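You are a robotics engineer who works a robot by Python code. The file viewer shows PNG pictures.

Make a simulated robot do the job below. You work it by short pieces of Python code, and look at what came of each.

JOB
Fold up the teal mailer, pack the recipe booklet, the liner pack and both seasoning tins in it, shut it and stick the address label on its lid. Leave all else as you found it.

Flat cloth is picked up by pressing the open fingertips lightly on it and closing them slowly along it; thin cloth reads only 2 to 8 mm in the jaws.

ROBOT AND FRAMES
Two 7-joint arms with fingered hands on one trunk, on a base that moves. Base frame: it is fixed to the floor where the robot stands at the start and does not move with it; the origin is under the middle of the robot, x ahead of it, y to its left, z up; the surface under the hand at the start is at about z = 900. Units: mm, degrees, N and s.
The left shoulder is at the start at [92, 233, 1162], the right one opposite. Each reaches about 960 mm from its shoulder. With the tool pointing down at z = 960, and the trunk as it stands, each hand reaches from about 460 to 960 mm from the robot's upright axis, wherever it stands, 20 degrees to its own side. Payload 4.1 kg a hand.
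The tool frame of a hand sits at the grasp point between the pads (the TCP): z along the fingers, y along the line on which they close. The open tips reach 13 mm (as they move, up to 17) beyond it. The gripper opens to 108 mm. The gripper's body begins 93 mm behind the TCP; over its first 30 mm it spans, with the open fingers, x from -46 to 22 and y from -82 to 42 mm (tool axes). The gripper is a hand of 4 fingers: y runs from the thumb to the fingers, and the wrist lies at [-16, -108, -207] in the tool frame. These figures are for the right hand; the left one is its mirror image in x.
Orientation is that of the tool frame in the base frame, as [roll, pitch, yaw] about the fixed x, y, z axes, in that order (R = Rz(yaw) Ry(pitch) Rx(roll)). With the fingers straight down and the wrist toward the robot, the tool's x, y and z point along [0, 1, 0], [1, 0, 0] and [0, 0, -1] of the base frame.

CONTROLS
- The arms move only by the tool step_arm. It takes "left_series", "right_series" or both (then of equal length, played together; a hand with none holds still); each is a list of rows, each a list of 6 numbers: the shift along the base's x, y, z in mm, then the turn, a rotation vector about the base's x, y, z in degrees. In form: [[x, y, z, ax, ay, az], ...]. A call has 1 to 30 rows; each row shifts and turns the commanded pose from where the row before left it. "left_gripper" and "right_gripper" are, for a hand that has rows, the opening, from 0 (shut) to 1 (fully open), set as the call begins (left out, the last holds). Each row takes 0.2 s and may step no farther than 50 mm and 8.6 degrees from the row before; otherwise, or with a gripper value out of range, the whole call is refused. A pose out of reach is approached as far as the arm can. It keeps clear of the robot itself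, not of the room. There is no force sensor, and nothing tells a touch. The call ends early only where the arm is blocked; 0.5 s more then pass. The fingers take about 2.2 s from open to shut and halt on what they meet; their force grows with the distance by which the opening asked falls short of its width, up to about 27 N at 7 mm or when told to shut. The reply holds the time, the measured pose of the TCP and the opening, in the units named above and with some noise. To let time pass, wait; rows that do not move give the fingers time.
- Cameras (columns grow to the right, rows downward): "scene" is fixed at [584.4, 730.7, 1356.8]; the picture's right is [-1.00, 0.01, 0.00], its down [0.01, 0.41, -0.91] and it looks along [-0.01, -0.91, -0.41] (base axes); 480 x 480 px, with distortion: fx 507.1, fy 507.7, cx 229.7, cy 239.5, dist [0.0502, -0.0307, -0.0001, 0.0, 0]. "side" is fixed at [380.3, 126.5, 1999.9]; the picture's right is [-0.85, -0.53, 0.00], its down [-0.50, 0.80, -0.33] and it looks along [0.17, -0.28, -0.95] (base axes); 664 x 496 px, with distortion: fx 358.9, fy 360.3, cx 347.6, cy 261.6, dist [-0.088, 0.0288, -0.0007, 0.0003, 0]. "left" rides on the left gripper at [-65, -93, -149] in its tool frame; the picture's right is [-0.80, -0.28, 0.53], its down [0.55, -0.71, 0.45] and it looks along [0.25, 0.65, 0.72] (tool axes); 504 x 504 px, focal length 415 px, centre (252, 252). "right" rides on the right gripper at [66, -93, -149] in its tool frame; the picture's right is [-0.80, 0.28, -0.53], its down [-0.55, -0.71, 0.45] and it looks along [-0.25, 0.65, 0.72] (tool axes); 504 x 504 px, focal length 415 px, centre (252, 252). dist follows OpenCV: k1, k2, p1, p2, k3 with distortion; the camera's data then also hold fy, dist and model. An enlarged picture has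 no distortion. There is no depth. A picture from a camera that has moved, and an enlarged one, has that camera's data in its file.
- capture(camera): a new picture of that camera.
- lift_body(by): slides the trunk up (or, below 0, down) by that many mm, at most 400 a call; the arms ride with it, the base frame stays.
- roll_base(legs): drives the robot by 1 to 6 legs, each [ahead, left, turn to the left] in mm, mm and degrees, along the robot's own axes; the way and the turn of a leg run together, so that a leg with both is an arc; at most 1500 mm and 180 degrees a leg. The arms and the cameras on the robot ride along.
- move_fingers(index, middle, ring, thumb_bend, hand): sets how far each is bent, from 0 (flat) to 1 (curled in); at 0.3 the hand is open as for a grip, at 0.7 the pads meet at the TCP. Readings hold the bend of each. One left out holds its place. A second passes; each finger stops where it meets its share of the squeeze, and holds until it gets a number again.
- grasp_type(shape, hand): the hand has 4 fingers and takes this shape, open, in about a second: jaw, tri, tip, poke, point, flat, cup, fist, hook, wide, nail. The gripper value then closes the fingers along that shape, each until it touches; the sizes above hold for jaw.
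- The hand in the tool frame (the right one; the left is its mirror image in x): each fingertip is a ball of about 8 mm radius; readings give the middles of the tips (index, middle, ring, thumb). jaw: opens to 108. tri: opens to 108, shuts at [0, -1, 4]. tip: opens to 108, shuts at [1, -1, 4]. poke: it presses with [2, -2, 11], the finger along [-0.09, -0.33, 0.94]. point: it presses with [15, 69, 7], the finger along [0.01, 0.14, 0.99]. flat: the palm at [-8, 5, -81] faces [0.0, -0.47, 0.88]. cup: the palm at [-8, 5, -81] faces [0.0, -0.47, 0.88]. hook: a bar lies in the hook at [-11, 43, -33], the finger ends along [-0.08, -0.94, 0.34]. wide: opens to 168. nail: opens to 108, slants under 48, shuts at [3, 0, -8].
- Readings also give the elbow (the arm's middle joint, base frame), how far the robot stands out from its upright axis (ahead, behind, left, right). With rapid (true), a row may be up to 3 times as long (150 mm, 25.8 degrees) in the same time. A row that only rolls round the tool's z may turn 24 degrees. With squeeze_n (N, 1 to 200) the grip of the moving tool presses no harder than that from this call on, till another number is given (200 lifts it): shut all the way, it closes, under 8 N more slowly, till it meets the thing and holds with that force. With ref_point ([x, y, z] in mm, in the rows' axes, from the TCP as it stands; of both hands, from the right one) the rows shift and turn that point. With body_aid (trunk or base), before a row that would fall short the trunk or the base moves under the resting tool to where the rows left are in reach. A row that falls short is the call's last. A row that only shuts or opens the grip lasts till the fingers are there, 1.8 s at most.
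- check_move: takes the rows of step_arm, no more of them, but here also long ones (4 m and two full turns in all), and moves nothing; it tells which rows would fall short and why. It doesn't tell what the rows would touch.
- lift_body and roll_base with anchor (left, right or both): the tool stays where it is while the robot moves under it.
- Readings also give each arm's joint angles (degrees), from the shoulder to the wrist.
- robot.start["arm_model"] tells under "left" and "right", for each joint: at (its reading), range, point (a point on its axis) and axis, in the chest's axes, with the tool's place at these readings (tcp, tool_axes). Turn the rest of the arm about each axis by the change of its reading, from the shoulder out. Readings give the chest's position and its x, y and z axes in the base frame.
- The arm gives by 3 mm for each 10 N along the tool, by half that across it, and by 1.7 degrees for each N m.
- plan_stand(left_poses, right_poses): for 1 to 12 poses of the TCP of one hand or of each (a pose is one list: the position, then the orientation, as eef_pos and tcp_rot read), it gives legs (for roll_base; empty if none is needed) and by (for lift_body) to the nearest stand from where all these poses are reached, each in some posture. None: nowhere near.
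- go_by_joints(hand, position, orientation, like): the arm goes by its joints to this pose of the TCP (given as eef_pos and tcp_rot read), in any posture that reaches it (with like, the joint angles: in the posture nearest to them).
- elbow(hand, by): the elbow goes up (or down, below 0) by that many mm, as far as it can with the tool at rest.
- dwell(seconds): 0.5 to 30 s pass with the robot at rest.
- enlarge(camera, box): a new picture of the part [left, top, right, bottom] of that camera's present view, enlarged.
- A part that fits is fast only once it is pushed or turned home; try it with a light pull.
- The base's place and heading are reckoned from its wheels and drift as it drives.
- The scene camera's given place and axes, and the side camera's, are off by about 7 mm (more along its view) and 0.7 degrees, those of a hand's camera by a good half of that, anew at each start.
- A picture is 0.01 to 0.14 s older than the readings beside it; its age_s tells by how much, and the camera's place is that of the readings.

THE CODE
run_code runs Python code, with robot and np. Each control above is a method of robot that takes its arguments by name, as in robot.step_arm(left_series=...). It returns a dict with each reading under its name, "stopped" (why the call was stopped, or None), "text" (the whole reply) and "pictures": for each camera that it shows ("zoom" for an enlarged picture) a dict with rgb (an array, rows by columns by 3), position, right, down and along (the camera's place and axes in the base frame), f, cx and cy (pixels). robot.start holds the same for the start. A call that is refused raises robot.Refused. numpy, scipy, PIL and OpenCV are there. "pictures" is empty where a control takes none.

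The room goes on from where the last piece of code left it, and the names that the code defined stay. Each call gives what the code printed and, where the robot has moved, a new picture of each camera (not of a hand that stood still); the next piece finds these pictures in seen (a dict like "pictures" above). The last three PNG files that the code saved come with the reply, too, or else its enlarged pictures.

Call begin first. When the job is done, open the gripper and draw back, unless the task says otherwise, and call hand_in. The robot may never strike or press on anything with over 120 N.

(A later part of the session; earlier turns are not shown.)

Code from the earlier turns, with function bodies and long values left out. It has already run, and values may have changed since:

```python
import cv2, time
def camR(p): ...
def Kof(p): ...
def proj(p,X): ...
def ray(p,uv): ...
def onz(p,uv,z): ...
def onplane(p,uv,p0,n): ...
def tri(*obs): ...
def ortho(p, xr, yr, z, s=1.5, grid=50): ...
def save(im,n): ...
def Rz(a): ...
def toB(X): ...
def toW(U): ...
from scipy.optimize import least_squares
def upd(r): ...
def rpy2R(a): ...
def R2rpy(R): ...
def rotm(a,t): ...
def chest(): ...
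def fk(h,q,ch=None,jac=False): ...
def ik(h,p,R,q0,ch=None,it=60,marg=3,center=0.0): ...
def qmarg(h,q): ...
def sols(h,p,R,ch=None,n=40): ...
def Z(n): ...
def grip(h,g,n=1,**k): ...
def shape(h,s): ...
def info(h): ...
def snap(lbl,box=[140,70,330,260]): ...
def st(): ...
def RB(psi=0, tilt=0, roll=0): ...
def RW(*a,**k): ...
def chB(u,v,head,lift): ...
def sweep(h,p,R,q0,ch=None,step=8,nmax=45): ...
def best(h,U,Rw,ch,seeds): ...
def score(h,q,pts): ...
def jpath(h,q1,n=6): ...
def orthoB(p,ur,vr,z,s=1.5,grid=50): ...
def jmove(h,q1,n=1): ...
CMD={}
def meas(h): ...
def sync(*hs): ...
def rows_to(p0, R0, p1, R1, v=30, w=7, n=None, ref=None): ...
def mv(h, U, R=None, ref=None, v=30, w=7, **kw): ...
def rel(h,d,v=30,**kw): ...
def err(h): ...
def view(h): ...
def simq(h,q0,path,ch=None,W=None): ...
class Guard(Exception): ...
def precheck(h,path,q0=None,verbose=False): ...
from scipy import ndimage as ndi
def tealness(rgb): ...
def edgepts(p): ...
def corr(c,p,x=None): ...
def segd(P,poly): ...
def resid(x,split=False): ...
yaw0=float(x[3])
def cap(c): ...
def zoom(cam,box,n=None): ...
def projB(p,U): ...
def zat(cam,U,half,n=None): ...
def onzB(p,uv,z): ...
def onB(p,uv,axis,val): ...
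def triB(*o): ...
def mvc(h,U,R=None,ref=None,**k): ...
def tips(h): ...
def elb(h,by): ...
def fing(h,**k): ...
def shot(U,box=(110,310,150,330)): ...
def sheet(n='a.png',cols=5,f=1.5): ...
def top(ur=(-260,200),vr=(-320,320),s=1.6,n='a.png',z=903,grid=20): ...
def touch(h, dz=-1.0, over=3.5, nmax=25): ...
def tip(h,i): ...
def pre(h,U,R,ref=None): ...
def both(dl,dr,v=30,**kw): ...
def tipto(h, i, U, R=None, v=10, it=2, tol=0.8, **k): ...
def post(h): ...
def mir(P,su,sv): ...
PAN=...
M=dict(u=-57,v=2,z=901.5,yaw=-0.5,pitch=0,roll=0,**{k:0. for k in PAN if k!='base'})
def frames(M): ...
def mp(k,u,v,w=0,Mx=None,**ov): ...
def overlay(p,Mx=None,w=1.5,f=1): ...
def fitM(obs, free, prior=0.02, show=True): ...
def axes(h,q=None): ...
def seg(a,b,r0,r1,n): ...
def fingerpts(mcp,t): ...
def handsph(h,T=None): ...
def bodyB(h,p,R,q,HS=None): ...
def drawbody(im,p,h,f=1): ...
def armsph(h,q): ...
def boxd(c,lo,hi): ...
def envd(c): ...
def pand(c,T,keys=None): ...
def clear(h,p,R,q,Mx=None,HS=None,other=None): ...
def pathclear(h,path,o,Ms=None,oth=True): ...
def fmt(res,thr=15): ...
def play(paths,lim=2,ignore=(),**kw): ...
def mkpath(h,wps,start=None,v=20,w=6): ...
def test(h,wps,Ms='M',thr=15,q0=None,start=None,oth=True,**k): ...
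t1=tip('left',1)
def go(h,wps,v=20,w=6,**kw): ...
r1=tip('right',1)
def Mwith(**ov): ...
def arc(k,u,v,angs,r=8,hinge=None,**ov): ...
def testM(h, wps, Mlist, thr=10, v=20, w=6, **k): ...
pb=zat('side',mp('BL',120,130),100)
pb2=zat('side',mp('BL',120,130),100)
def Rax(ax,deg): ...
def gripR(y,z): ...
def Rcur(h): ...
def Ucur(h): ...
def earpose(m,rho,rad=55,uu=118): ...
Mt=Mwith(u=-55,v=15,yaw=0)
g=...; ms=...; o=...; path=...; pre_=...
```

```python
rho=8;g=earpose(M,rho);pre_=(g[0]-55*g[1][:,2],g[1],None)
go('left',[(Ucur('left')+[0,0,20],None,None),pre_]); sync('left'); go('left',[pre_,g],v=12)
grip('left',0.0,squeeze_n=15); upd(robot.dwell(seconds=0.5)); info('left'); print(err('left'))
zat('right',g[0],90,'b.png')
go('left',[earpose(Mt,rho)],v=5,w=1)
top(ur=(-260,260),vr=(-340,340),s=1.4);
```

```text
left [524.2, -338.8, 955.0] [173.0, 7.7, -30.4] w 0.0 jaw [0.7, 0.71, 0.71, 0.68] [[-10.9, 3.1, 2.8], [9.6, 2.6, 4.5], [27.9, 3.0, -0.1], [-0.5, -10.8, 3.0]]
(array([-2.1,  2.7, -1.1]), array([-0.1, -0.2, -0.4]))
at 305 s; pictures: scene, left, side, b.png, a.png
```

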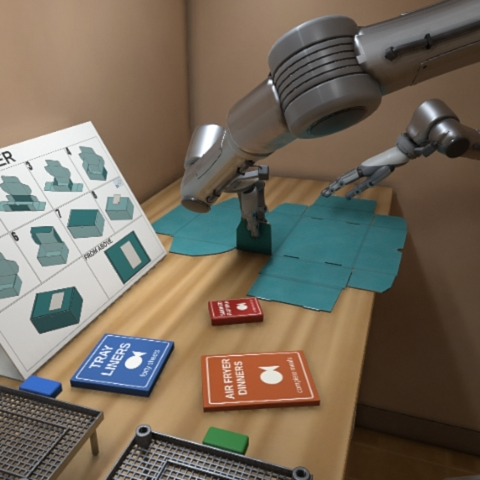

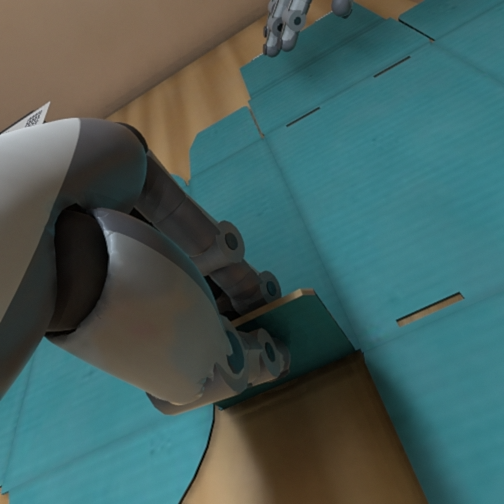

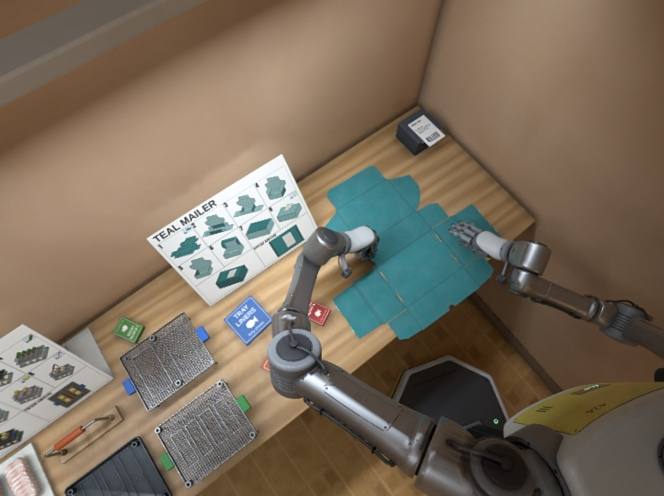

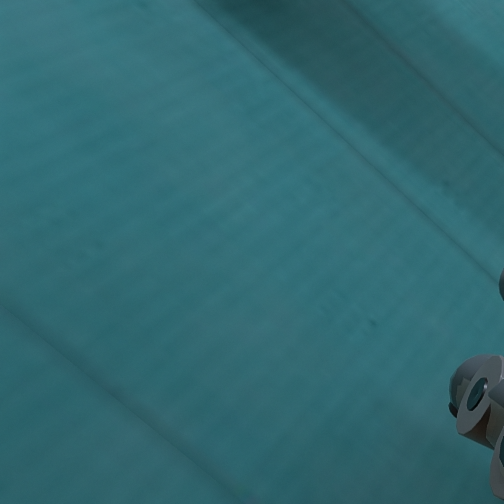

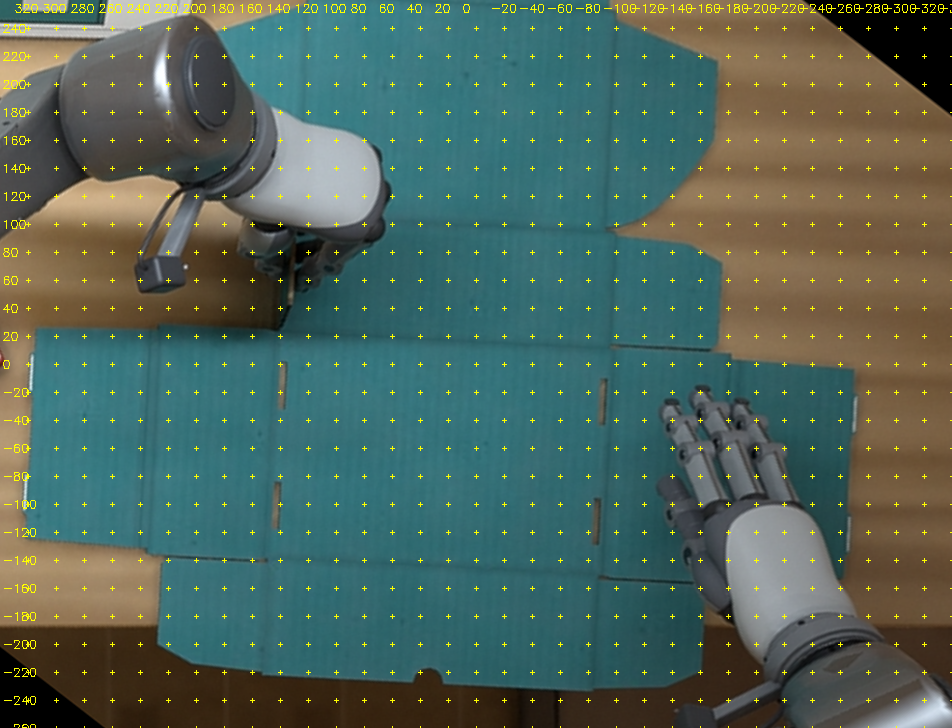

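```python
def msegs(m,w=1.5):
    T=frames(m);A=[];B=[]
    for k,(par,pt,ax,poly) in PAN.items():
        R,t=T[k];P=np.c_[np.array(poly),np.full(len(poly),w)]@R.T+t;A.append(P);B.append(np.roll(P,-1,0))
    return np.vstack(A),np.vstack(B)
def autofit(ps,free,prior=0.05,show=True,scales=(8,3,1.2)):
    E=[edgepts(p)[::3] for p in ps];x0=np.array([M[k] for k in free],float)
    def f(x):
        m=dict(M);m.update(zip(free,x));A,B=msegs(m);out=[]
        for p,e in zip(ps,E):
            a=projB(p,A);b=projB(p,B);d=b-a;t=np.clip(((e[:,None]-a)*d).sum(2)/((d*d).sum(1)+1e-9),0,1)
            r=e[:,None]-a-t[...,None]*d;D=np.linalg.norm(r,axis=2);k=D.argmin(1);i=np.arange(len(e))
            out.append(D[i,k]*np.sign(r[i,k,0]*d[k,1]-r[i,k,1]*d[k,0])*np.dot(toW([m['u'],m['v'],900])-p['position'],p['along'])/p['f'])
        return np.r_[np.concatenate(out),(x-x0)*prior]
    x=x0
    for s in scales: r=least_squares(f,x,loss='cauchy',f_scale=s,max_nfev=15);x=r.x
    M.update(zip(free,map(float,x)))
    if show: print({k:round(M[k],1) for k in free},'med %.2f inl %.2f n %d'%(np.median(np.abs(r.fun)),np.mean(np.abs(r.fun)<1.5),len(r.fun)))
M.update(u=-62,v=25,yaw=-2.5)
pb=zat('side',[20,20,900],300);pa=zat('scene',[20,20,900],300)
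autofit([pb,pa],['u','v','yaw','z','roll','pitch'])
hold=mp('base',25,25,1.5+7)
test('right',[(hold+[0,0,50],RB(0,0),r1),(hold,RB(0,0),r1)])
save(np.hstack([overlay(pa),overlay(pb)[:480]]),'a.png')
```

```text
{'u': -63.8, 'v': 26.7, 'yaw': -2.9, 'z': 902.5, 'roll': -0.1, 'pitch': -0.1} med 0.22 inl 0.97 n 356
right marg 29 err 0.0 vmin -250 elbclr 251 q [ 13.9   6.9 -59.1 102.3 -11.1 -76.5  46.7] elb [-530.3 -141.4 1027.1]
   n 13 mid-base:-1@12 mid-table:3@12 ring-base:5@12 idx-base:5@12 thumb-base:8@12 ring-table:9@12 idx-table:9@12 thumb-table:12@12
at 305 s; pictures: a.png
```

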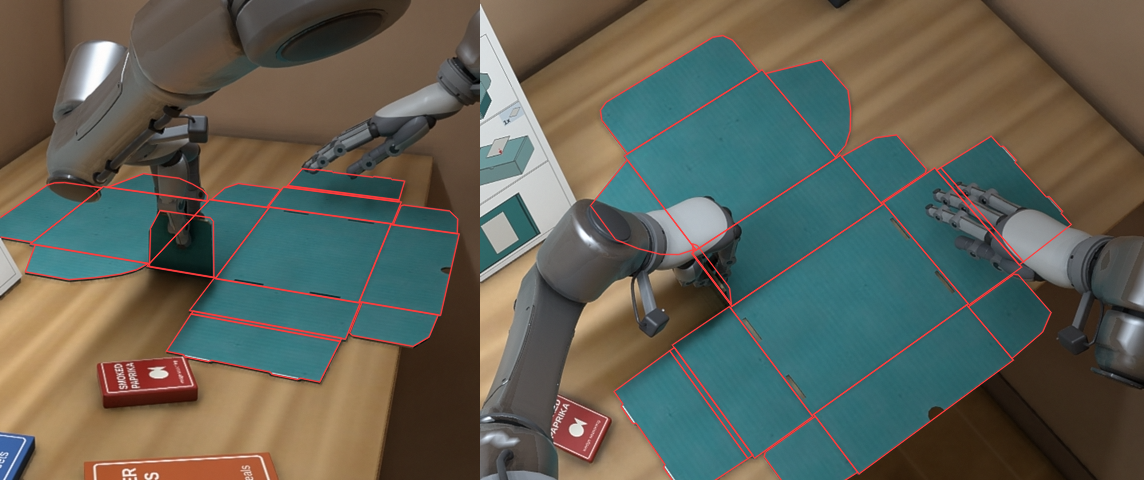

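```python
M.update(z=901.5,roll=0,pitch=0)
def hinge(k,m=None):
    m=M if m is None else m;par,pt,ax,poly=PAN[k];R,t=frames(m)[par];return R@np.r_[pt,0.]+t,R@np.r_[ax,0.]
def rotpath(h,pt,ax,deg,step=4,start=None):
    p,R=CMD[h] if start is None else start;c=toW(pt);a=Rz(yaw0)@ax;n=int(np.ceil(abs(deg)/step))
    return [(c+Rax(a,d)@(p-c),Rax(a,d)@R) for d in np.linspace(0,deg,n+1)[1:]]
def press(h,i,U,R,depth=3.5,hover=14):
    U=np.array(U,float);tipto(h,i,U+[0,0,hover],R,v=20);rel(h,[0,0,-hover-depth],v=5);return tips(h)[i],err(h)[0]
go('right',[(hold+[0,0,50],RB(0,0),r1)]); print(press('right',1,mp('base',25,25,1.5+7),RB(0,0),5))
path=rotpath('left',*hinge('B'),70)
m,E,vm,ze,o=precheck('left',path,verbose=True);print(fmt(pathclear('left',path,o,[Mwith(B=a) for a in np.linspace(0,70,len(path)+1)[1:]])))
play({'left':path[:9]}); print(err('left'))
pa=zat('scene',[20,20,960],300,'a.png')
```

```text
(array([-35.4,  49.9, 908. ]), array([-1.8, -0.4, -0.9]))
left marg 29 err 0.1 vmin 233 elbclr 292 q [  57.9   56.1 -117.8  103.2  -60.   -53.2   73.9] elb [-121.1  513.6 1294.3]
thumb-BL:-3@17 idx-BL:-2@7 ring-BL:-2@7 mid-BL:-1@7
(array([-3.7,  3. , -0.9]), array([-0.1,  0.2, -0. ]))
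at 314 s; pictures: scene, right, left, side, a.png
```

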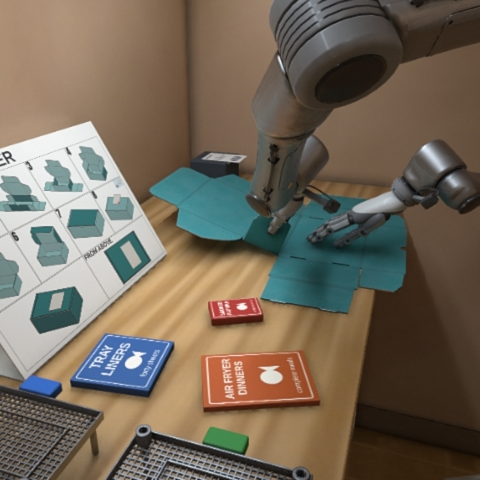

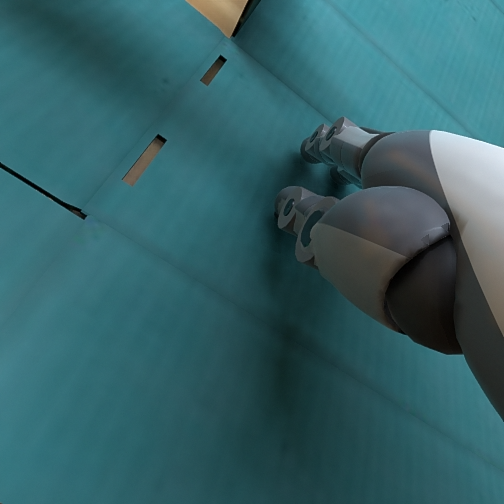

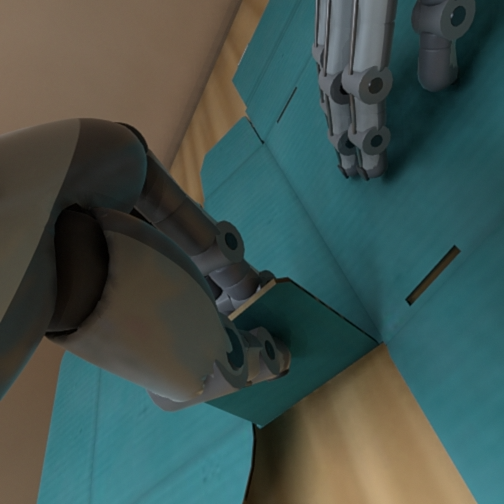

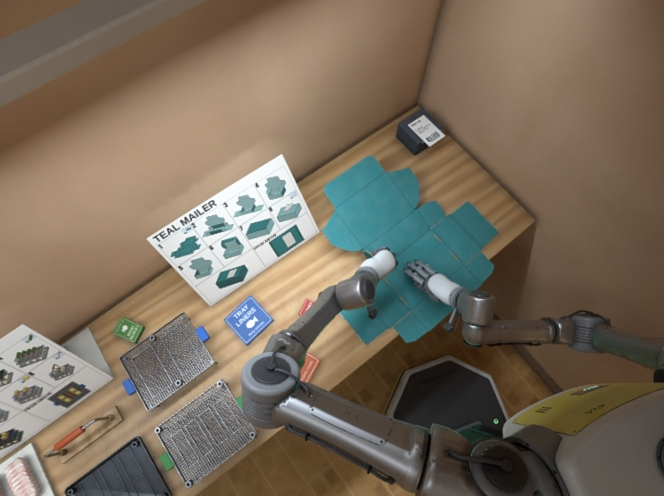

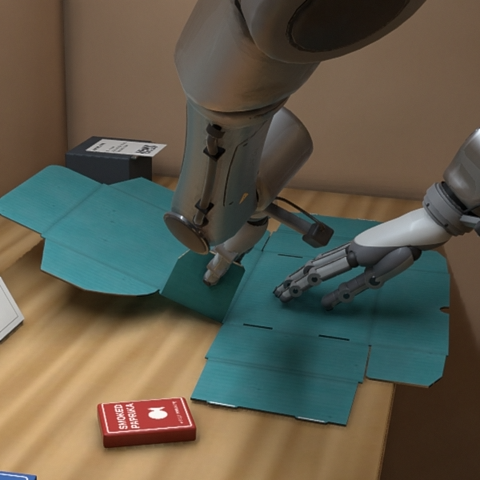

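```python
rel('right',[0,0,-4],v=4); print(tips('right')[:,2],err('right'))
M['B']=28;pb=zat('side',[20,20,960],300);pa=zat('scene',[20,20,960],300)
autofit([pb,pa],['u','v','yaw','B','lid'],scales=(20,8,3,1.2))
path=rotpath('left',*hinge('B'),38)
m,E,vm,ze,o=precheck('left',path,verbose=True);print(fmt(pathclear('left',path,o,[Mwith(B=a) for a in np.linspace(M['B'],M['B']+38,len(path)+1)[1:]])))
play({'left':path}); print(err('left'))
M['B']+=35;pb=zat('side',[20,20,960],300);pa=zat('scene',[20,20,1000],300)
autofit([pb,pa],['u','v','yaw','B','lid'],scales=(20,8,3,1.2))
save(np.hstack([overlay(pa),overlay(pb)[:480]]),'a.png')
```

```text
[915.2 910.5 915.1 917.5] (array([-0.4, -0.8,  2.8]), array([-0.2, -1.6,  0.1]))
{'u': -68.2, 'v': 31.6, 'yaw': -2.2, 'B': 16.0, 'lid': 1.1} med 5.83 inl 0.12 n 349
left marg 29 err 0.1 vmin 239 elbclr 287 q [  57.1   55.1 -118.   103.3  -60.2  -56.2   71. ] elb [-123.1  511.9 1287.1]
thumb-BL:-9@7 ring-BL:5@6 idx-BL:5@7 mid-BL:6@7
(array([-1.2,  3.8,  4.2]), array([-0.2, -0.2,  0.3]))
{'u': -68.2, 'v': 32.5, 'yaw': -7.2, 'B': 51.0, 'lid': -1.4} med 14.93 inl 0.06 n 365
at 317 s; pictures: scene, left, side, a.png
```

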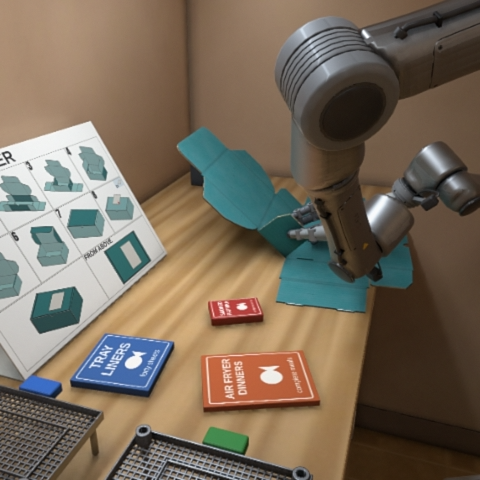

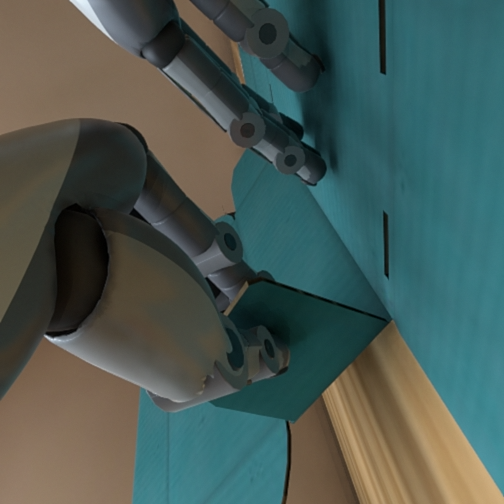

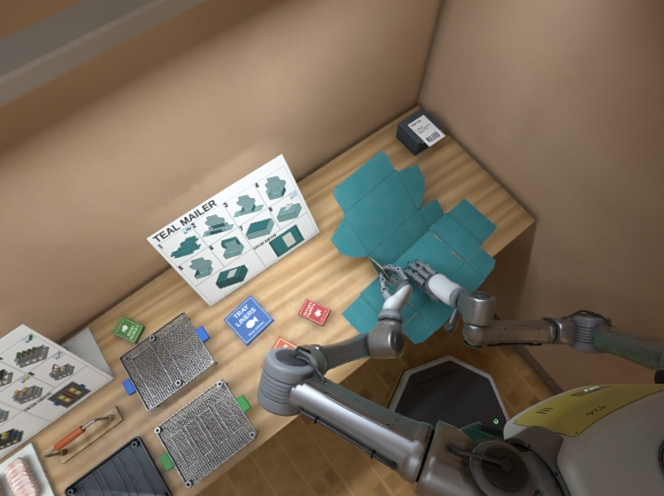

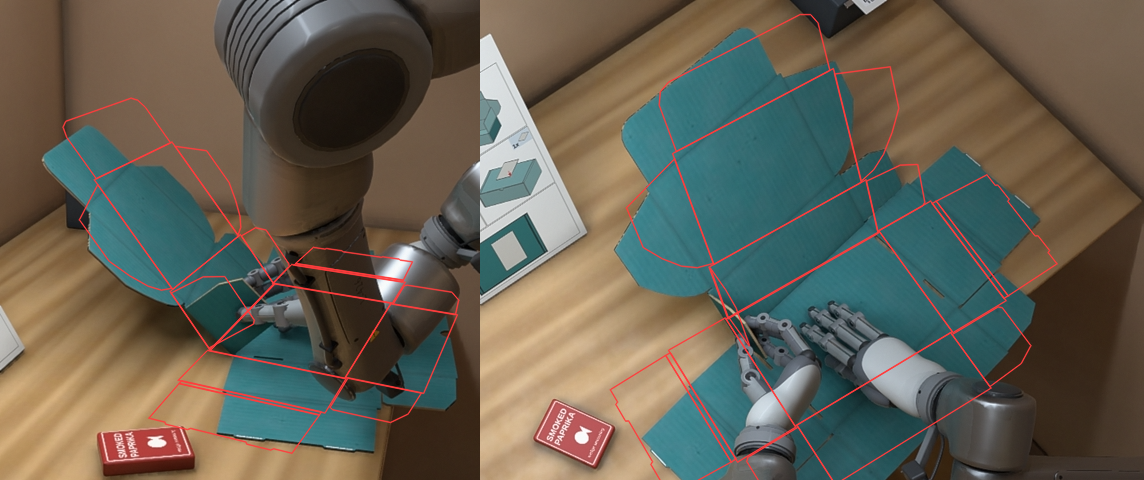

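```python
obs=[(pb,(163,438),'L3',75,292.6,1.5),(pb,(475,146),'R3',75,-292.6,1.5),(pb,(561,218),'R3',-75,-292.6,1.5),(pb,(134,247),'DL',289,183.6,1.5),(pb,(157,282),'DL',233,183.6,1.5),(pa,(218,432),'L3',75,292.6,1.5),(pa,(374,453),'L3',-75,292.6,1.5),(pa,(89,249),'DL',289,183.6,1.5),(pa,(111,279),'DL',233,183.6,1.5)]
fitM(obs,['u','v','yaw','B','lid'])
autofit([pb,pa],['u','v','yaw','B','lid','tuck'],scales=(3,1.2))
save(np.hstack([overlay(pa),overlay(pb)[:480]]),'a.png')
```

```text
{'u': -73.9, 'v': 19.6, 'yaw': 5.4, 'B': 38.4, 'lid': 5.7} res [-2.7 -3.4 -0.4 -1.7 -0.4 -0.1 -0.5  0.8  1.3  1.6 -4.  -0.6 -3.1 -2.4 -2.5  1.4 13.4  9. ]
{'u': -75.0, 'v': 20.5, 'yaw': 5.6, 'B': 43.5, 'lid': -1.6, 'tuck': 1.7} med 0.32 inl 0.99 n 366
at 317 s; pictures: a.png
```

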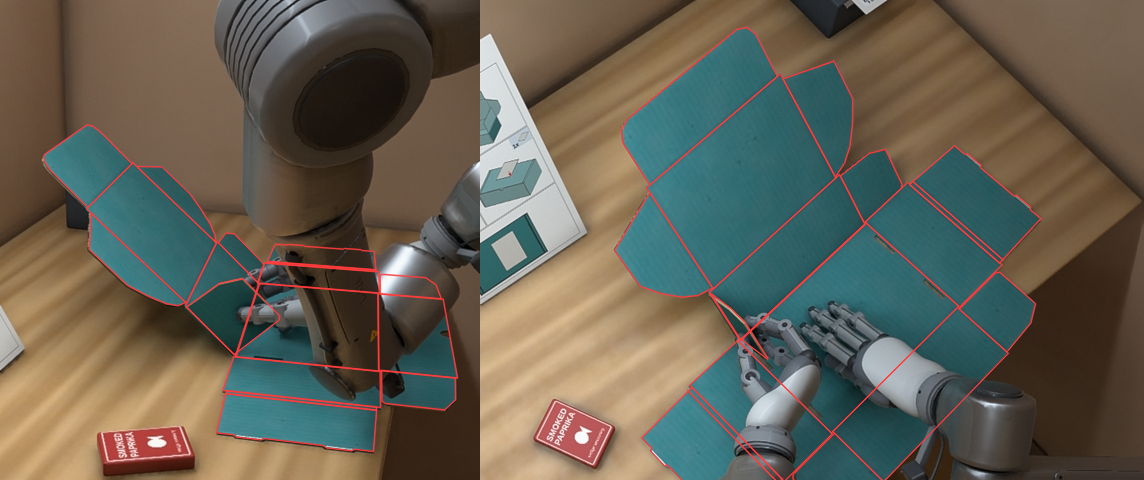

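```python
pt,ax=hinge('B'); print(toB(meas('left')[0]),mp('BL',118,172))
# pinch point follows the wall back by 22 degrees while the hand rolls back
p0,R0=CMD['left'];pa_=rotpath('left',pt,ax,-22,22/8);pb_=rotpath('left',pt,ax,-60,60/8)
play({'left':[(a[0],b[1]) for a,b in zip(pa_,pb_)]})
grip('left',0.6,squeeze_n=200); rel('left',[0,10,90],v=15)
shape('left','flat'); upd(robot.dwell(seconds=1)); sync('left')
def look(free,U=(20,20,940),half=300,n='a.png',cams=('side','scene'),**k):
    ps=[zat(c,U,half) for c in cams];autofit(ps,free,**k)
    save(np.hstack([overlay(p)[:480] for p in ps]),n);return ps
M['B']=14;pb,pa=look(['u','v','yaw','B','lid'],scales=(10,3,1.2))
```

```text
[-20.3 146.1 964.1] [-17.2 150.3 966.9]
{'u': -75.0, 'v': 19.7, 'yaw': 7.3, 'B': 14.8, 'lid': -3.1} med 0.27 inl 1.00 n 415
at 326 s; pictures: scene, left, side, a.png
```

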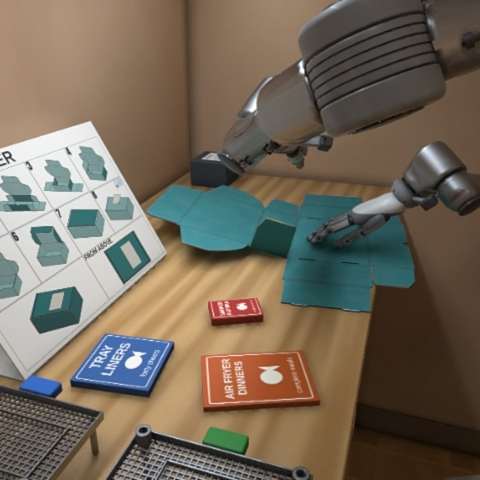

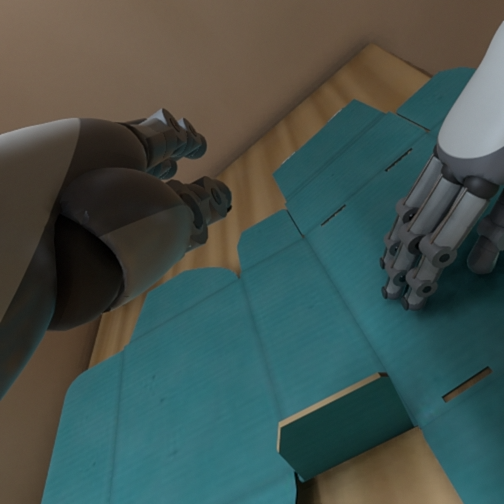

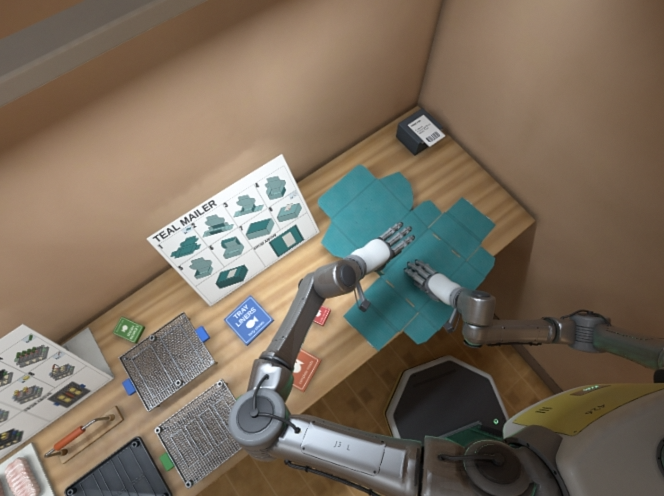

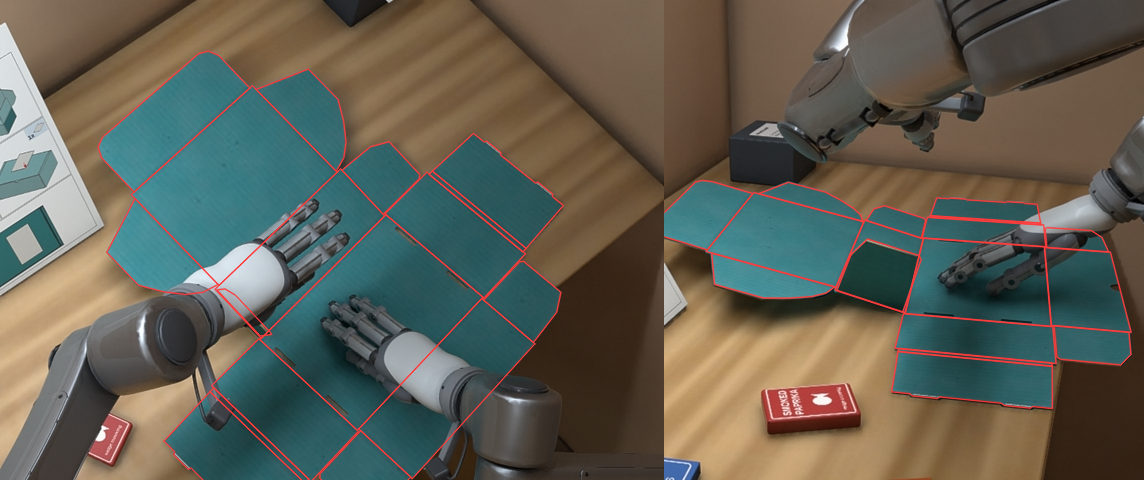

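```python
Rl=RB(-90+M['yaw'],0)
ms=[Mwith(BL=83),Mwith(BL=83)]+[Mwith(BL=a,B=b) for a,b in zip([75,60,45,30,18],[14,13,11,9,7])]
wps=[(mp('BL',118,182,28,Mx=ms[0])+[0,0,45],Rl,t1),(mp('BL',118,182,28,Mx=ms[0]),Rl,t1)]+[(mp('BL',118,180,w,Mx=m),Rl,t1) for m,w in zip(ms[2:],[22,13,10,9,9])]
testM('left',wps,ms);
go('left',wps[:1]); sync('left'); go('left',wps,v=10)
rel('left',[0,25,50],v=15); M['BL']=35
pb,pa=look(['u','v','yaw','B','lid','BL'],scales=(10,3,1.2))
```

```text
left marg 46 err 0.2 vmin 279 elbclr 292 q [ 33.7  71.8 -71.1  84.9 -53.7  31.3 101.6] elb [-209.9  629.6 1291.5]
   n 16 ring-BL:-9@11 mid-BL:-1@11 idx-BL:0@11
{'u': -75.0, 'v': 19.9, 'yaw': 7.3, 'B': 14.4, 'lid': -4.3, 'BL': 27.8} med 0.28 inl 0.99 n 315
at 333 s; pictures: scene, left, side, a.png
```

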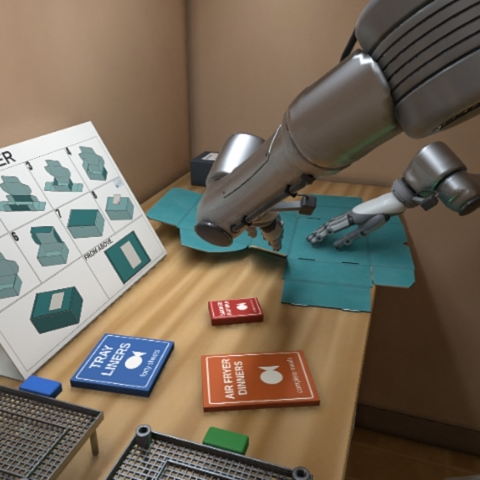

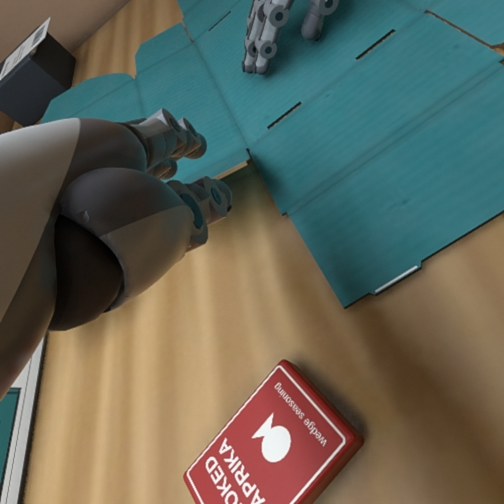

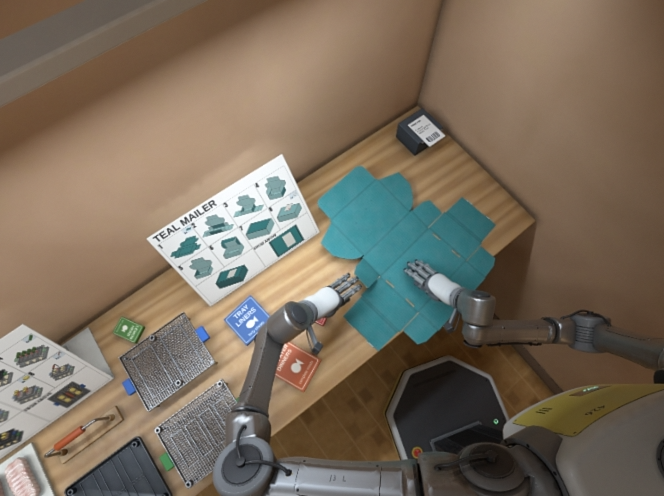

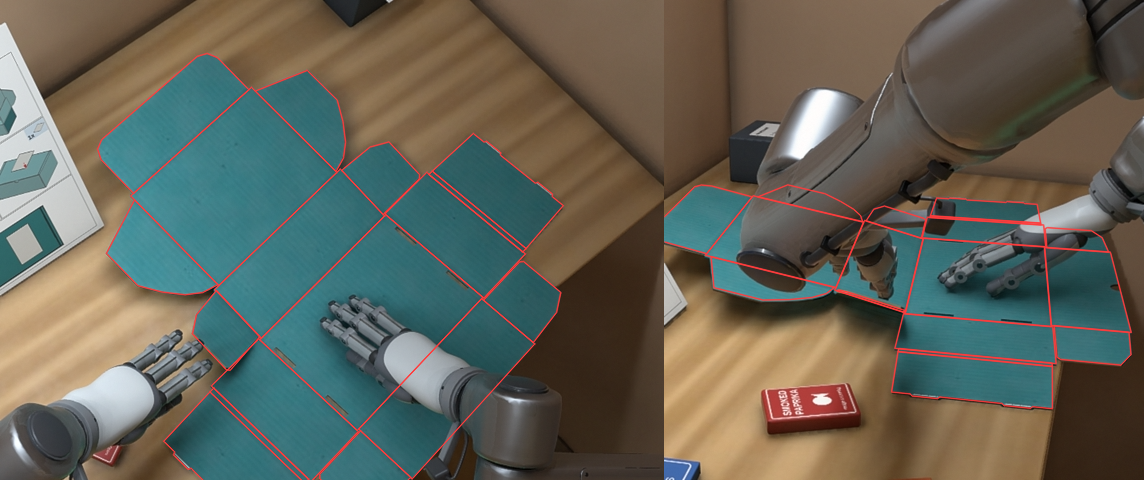

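```python
def contactpose(h,m,k,u,v,R,ref,keys,HS=None,parts=None):
    # slide the hand along the panel's normal, from outside, until it touches one of the panels 'keys'
    HS=handsph(h) if HS is None else HS;T=frames(m);n=T[k][0][:,2]
    HS={a:b for a,b in HS.items() if parts is None or a in parts}
    names=sum([[a]*len(r) for a,(c,r) in HS.items()],[]);c=np.vstack([c for c,r in HS.values()]);r=np.concatenate([r for c,r in HS.values()])
    c=(c-ref)@R.T;P0=mp(k,u,v,0,Mx=m);w=-150.
    for it in range(60):
        D=pand(c+P0+w*n,T,keys);kk=min(D,key=lambda a:(D[a]-r).min());d=(D[kk]-r).min()
        if d<0.2 or w>60: break
        w+=d
    return P0+w*n,names[np.argmin(D[kk]-r)]+'-'+kk,w
y=M['yaw']
sched=[(14.4,255,168,-90,8),(25,255,160,-90,16),(35,250,150,-90,26),(40,240,100,-90,32),(55,225,85,-92,32),(70,210,80,-97,26),(85,200,75,-103,18),(100,195,70,-108,10),(115,195,70,-108,4),(125,195,70,-108,2),(135,195,70,-108,0)]
wps=[];ms=[]
for b,u,v,ps_,ta in sched:
    m=Mwith(B=b,lid=0 if b>20 else -4,DL=0 if b<30 else 10);R=RB(ps_+y,ta);P,who,w=contactpose('left',m,'lid',u,v,R,t1,['lid','B','DL','BL'])
    print(b,P,who,round(w));wps.append((P,R,t1));ms.append(m)
P0=wps[0][0].copy();P0[2]=911
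w0=[(P0+Rz(y)@[0,45,60],RB(-90+y,8),t1),(P0+Rz(y)@[0,40,0],RB(-90+y,8),t1),(P0,RB(-90+y,8),t1)]
testM('left',w0+wps[1:],[M]*3+ms[1:],oth=False,thr=12);
```

```text
14.4 [157.2 219.1 912.5] idx-DL -27
25 [154.9 210.7 945.9] idx-DL -32
35 [134.3 198.  983.1] idx-DL -19
40 [130.1 147.1 983.8] idx-DL -26
55 [ 101.2  128.2 1002.3] idx-DL -31
70 [  67.5  118.9 1012.6] idx-DL -31
85 [  34.   109.5 1018. ] idx-lid -29
100 [   1.7  100.3 1018.8] idx-lid -26
115 [ -31.2   96.1 1015.1] idx-lid -23
125 [ -52.5   93.4 1007.1] idx-lid -21
135 [-72.1  90.9 994.8] idx-lid -17
left marg 34 err 0.1 vmin 276 elbclr 162 q [ 49.2  67.6 -79.1  95.2 -64.5  37.1 112.2] elb [-157.7  582.4 1316.6]
   n 37 idx-lid:-0@34 idx-DL:0@26 thumb-table:2@11 mid-table:3@11 mid-DL:4@14 ring-table:6@11 wrist-paprika:7@22 fore-paprika:8@22 idx-table:8@11 mid-lid:9@36 palm-DL:10@24 ring-DL:11@14
at 333 s; pictures: none, as the robot has not moved
```

```python
rel('right',[0,0,25]); Rr=RB(y,6)
go('right',[(mp('base',10,60,30),Rr,r1)]); print(press('right',1,mp('base',10,60,1.5+7),Rr,10)); print(tips('right'))
sched=[(14.4,250,160,-90,8),(25,250,152,-90,14),(35,248,145,-90,20),(42,240,100,-90,27),(55,225,85,-92,30),(70,210,80,-97,26),(85,200,75,-103,18),(100,195,70,-108,10),(115,195,70,-108,4),(125,195,70,-108,2),(135,195,70,-108,0)]
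def plan_back():
    wps=[];ms=[]
    for b,u,v,ps_,ta in sched:
        m=Mwith(B=b,lid=0 if b>20 else -4,DL=0 if b<30 else 10);R=RB(ps_+M['yaw'],ta);P,who,w=contactpose('left',m,'lid',u,v,R,t1,['lid','B','DL','BL'])
        wps.append((P,R,t1));ms.append(m)
    return wps,ms
wps,ms=plan_back()
P0=wps[0][0].copy();P0[2]=911
go('left',[(P0+Rz(y)@[0,55,70],RB(-90+y,8),t1)]); print(tipto('left',1,P0+Rz(y)@[0,45,1])); rel('left',Rz(y)@[0,-45,-1],v=8); print(tips('left'))
go('left',wps[1:3],v=8); M['B']=35
pb,pa=look(['u','v','yaw','B','lid','DL'],scales=(10,3,1.2))
```

```text
(array([-71.5,  80.1, 908.1]), array([-2.4, -1.4,  1.8]))
[[ -86.8  101.9  910.8]
 [ -71.5   80.1  908.1]
 [ -80.    54.8  910.6]
 [-134.6   98.9  911.9]]
[148.8 255.9 913. ]
[[130.4 220.  914.6]
 [155.4 209.6 909.8]
 [177.  223.7 913.8]
 [122.2 269.  910.3]]
{'u': -75.0, 'v': 19.2, 'yaw': 7.0, 'B': 32.7, 'lid': 0.3, 'DL': 9.7} med 0.24 inl 0.93 n 342
at 348 s; pictures: scene, right, left, side, a.png
```

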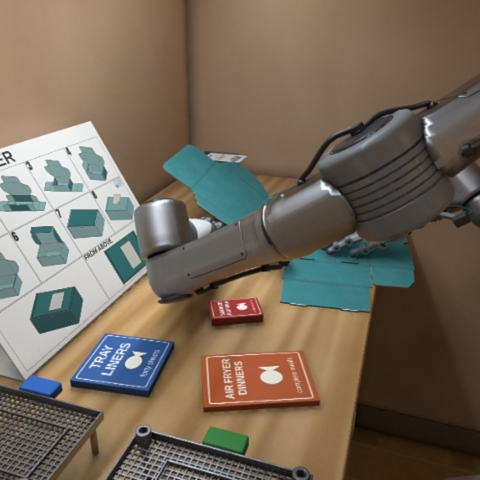

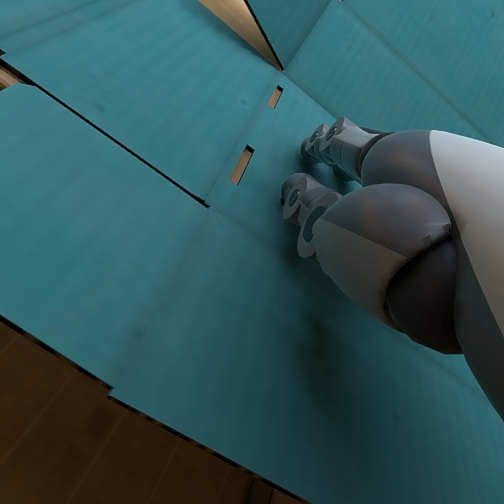

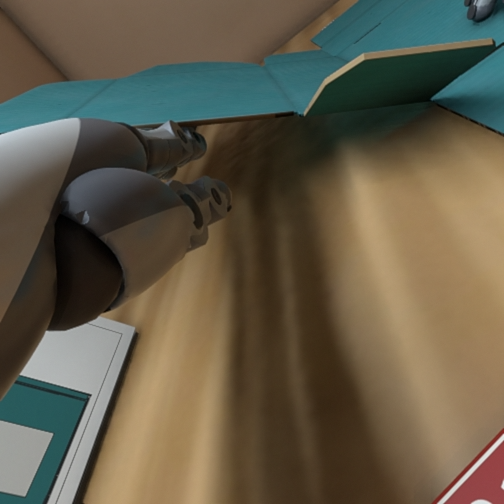

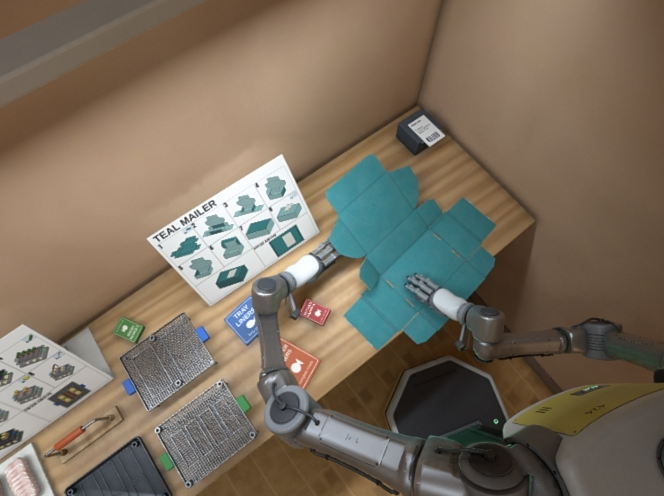

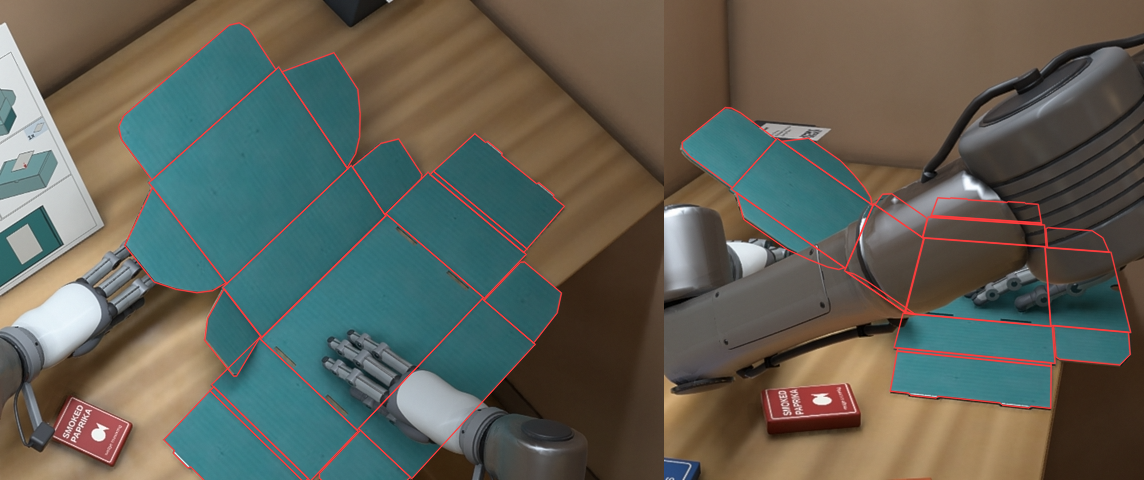

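```python
go('left',wps[3:6],v=8); M['B']=66
pb,pa=look(['u','v','yaw','B','lid','DL'],U=(20,20,1020),scales=(10,3,1.2)); print(err('left'))
```

```text
{'u': -75.7, 'v': 19.0, 'yaw': 6.9, 'B': 66.0, 'lid': 0.3, 'DL': 9.7} med 0.17 inl 0.92 n 158
(array([ 1.6, -1.5,  2.4]), array([0.2, 0.1, 0.4]))
at 351 s; pictures: scene, left, side, a.png
```

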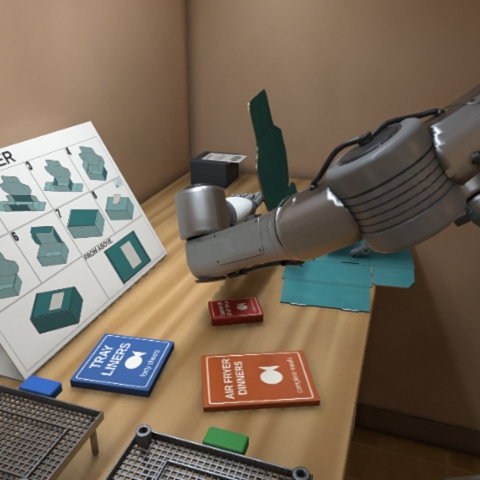

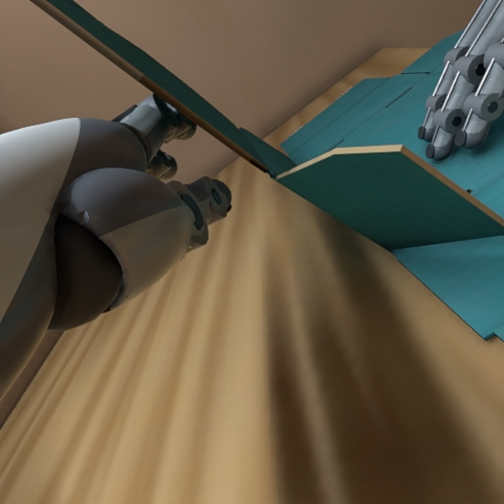

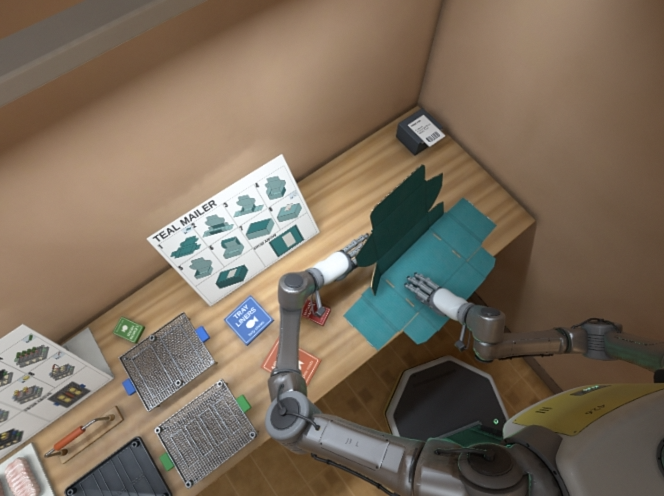

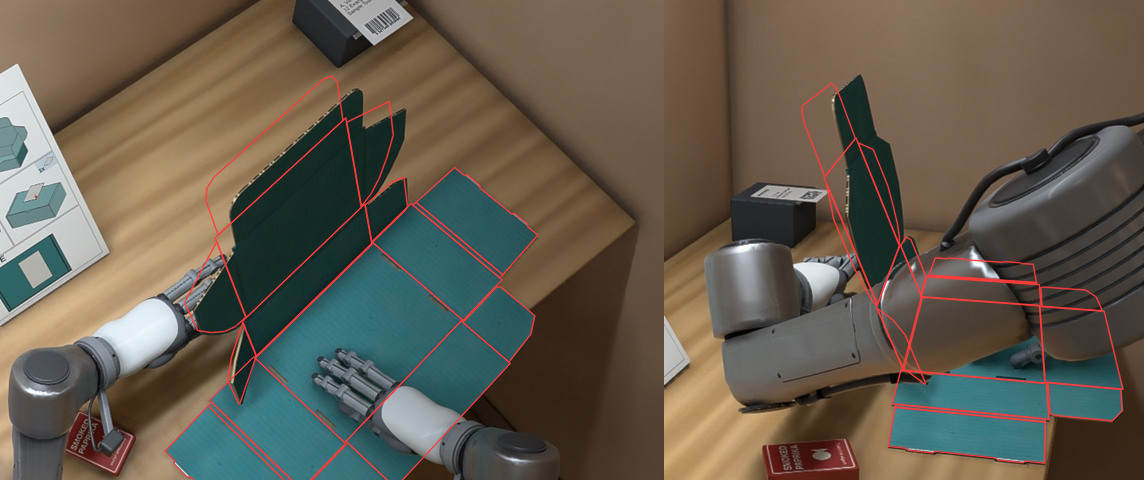

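```python
def edgepts(p):
    rgb=cv2.GaussianBlur(p['rgb'],(0,0),0.7);t=tealness(rgb);br=rgb.astype(np.float32).mean(2)+10;tn=t/br
    m=(tn>0.25).astype(np.uint8); n,lab,stt,_=cv2.connectedComponentsWithStats(m)
    good=[i for i in range(1,n) if stt[i,4]>0.15*stt[1:,4].max()];m=np.isin(lab,good).astype(np.uint8)
    cs,_=cv2.findContours(m,cv2.RETR_CCOMP,cv2.CHAIN_APPROX_NONE)
    P=np.vstack([c[:,0] for c in cs]).astype(float)
    g=cv2.GaussianBlur(m.astype(np.float32),(0,0),1.5);gx=cv2.Sobel(g,5,1,0);gy=cv2.Sobel(g,5,0,1)
    ix=P[:,0].astype(int);iy=P[:,1].astype(int);N=-np.stack([gx[iy,ix],gy[iy,ix]],1);N/=np.linalg.norm(N,axis=1)[:,None]+1e-9
    s=np.arange(-4,6.01,0.25);Q=P[:,None]+s[None,:,None]*N[:,None]
    smp=lambda a:ndi.map_coordinates(a,[Q[...,1],Q[...,0]],order=1,mode='nearest')
    T=smp(t);TN=smp(tn);H,W=t.shape
    ok=(TN[:,0]>0.35)&(TN[:,-1]<-0.22)&(P[:,0]>7)&(P[:,1]>7)&(P[:,0]<W-8)&(P[:,1]<H-8)
    out=[]
    for i in np.where(ok)[0]:
        mid=(T[i,0]+T[i,-1])/2;k=np.argmax(T[i]<mid);f=(T[i,k-1]-mid)/(T[i,k-1]-T[i,k]);out.append(P[i]+N[i]*(s[k-1]+0.25*f))
    return np.array(out).reshape(-1,2)
M['lid']=8;autofit([pb,pa],['u','v','yaw','B','lid','DL'],scales=(10,3,1.2))
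wps,ms=plan_back()
go('left',wps[6:9],v=8); M['B']=107;M['lid']=15
pb,pa=look(['u','v','yaw','B','lid'],U=(-60,20,1040),scales=(20,10,3,1.2)); print(err('left'))
```

```text
{'u': -75.6, 'v': 18.4, 'yaw': 6.9, 'B': 70.0, 'lid': 4.4, 'DL': 3.3} med 0.44 inl 0.86 n 627
{'u': -75.6, 'v': 18.4, 'yaw': 6.9, 'B': 107.8, 'lid': 16.9} med 0.77 inl 0.74 n 489
(array([ 3.1, -4.7,  3.7]), array([-0.5,  0.3,  1.5]))
at 355 s; pictures: scene, left, side, a.png
```

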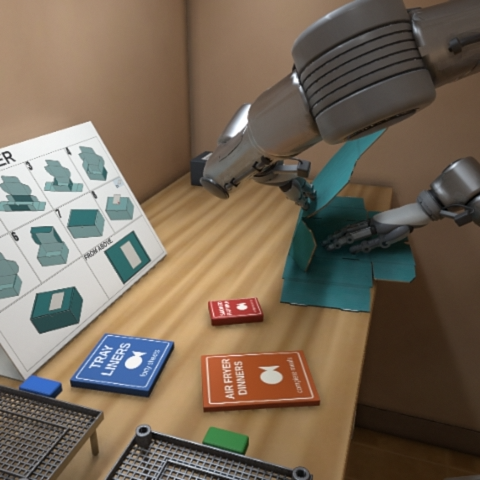

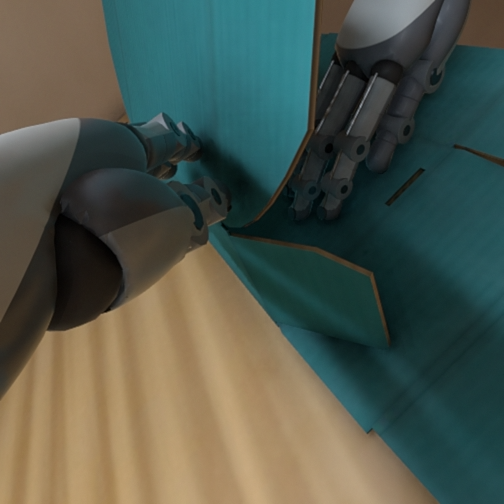

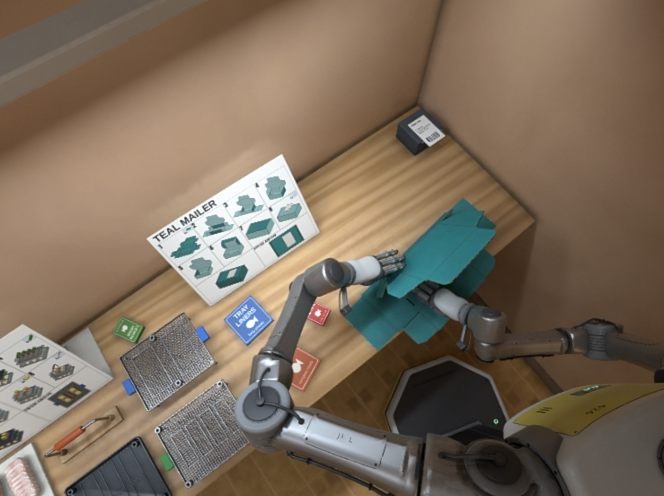

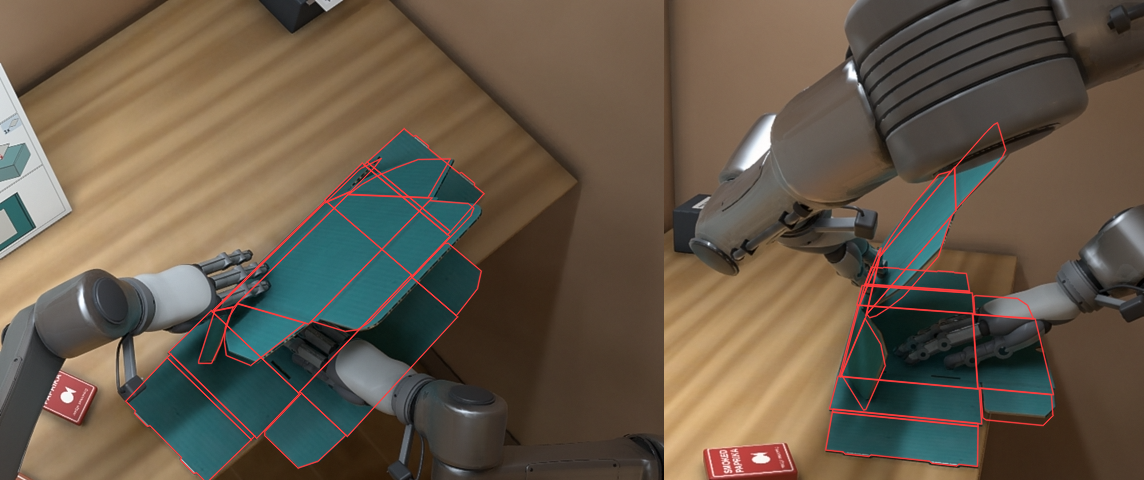

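```python
p1=zoom('left',[200,180,480,460]);p2=zat('scene',[-80,100,930],140);p3=zoom('right',[0,0,504,504])
save(np.hstack([p1['rgb'][:480],overlay(p2),overlay(p3)[:480]]),'a.png'); print(err('left'),tips('left'),tips('right'),err('right'))
```

```text
(array([ 3.1, -4.7,  3.7]), array([-0.5,  0.3,  1.5])) [[ -45.8  104.7 1024. ]
 [ -25.4   88.7 1019.1]
 [  -0.8   95.7 1023.8]
 [ -40.1  155.1 1023.9]] [[ -88.2  101.5  917.4]
 [ -73.5   80.   915.8]
 [ -81.3   54.4  916.9]
 [-135.4   98.8  920.3]] (array([-3. , -1.6,  6.2]), array([ 0.6, -2.3, -0.1]))
at 355 s; pictures: a.png
```

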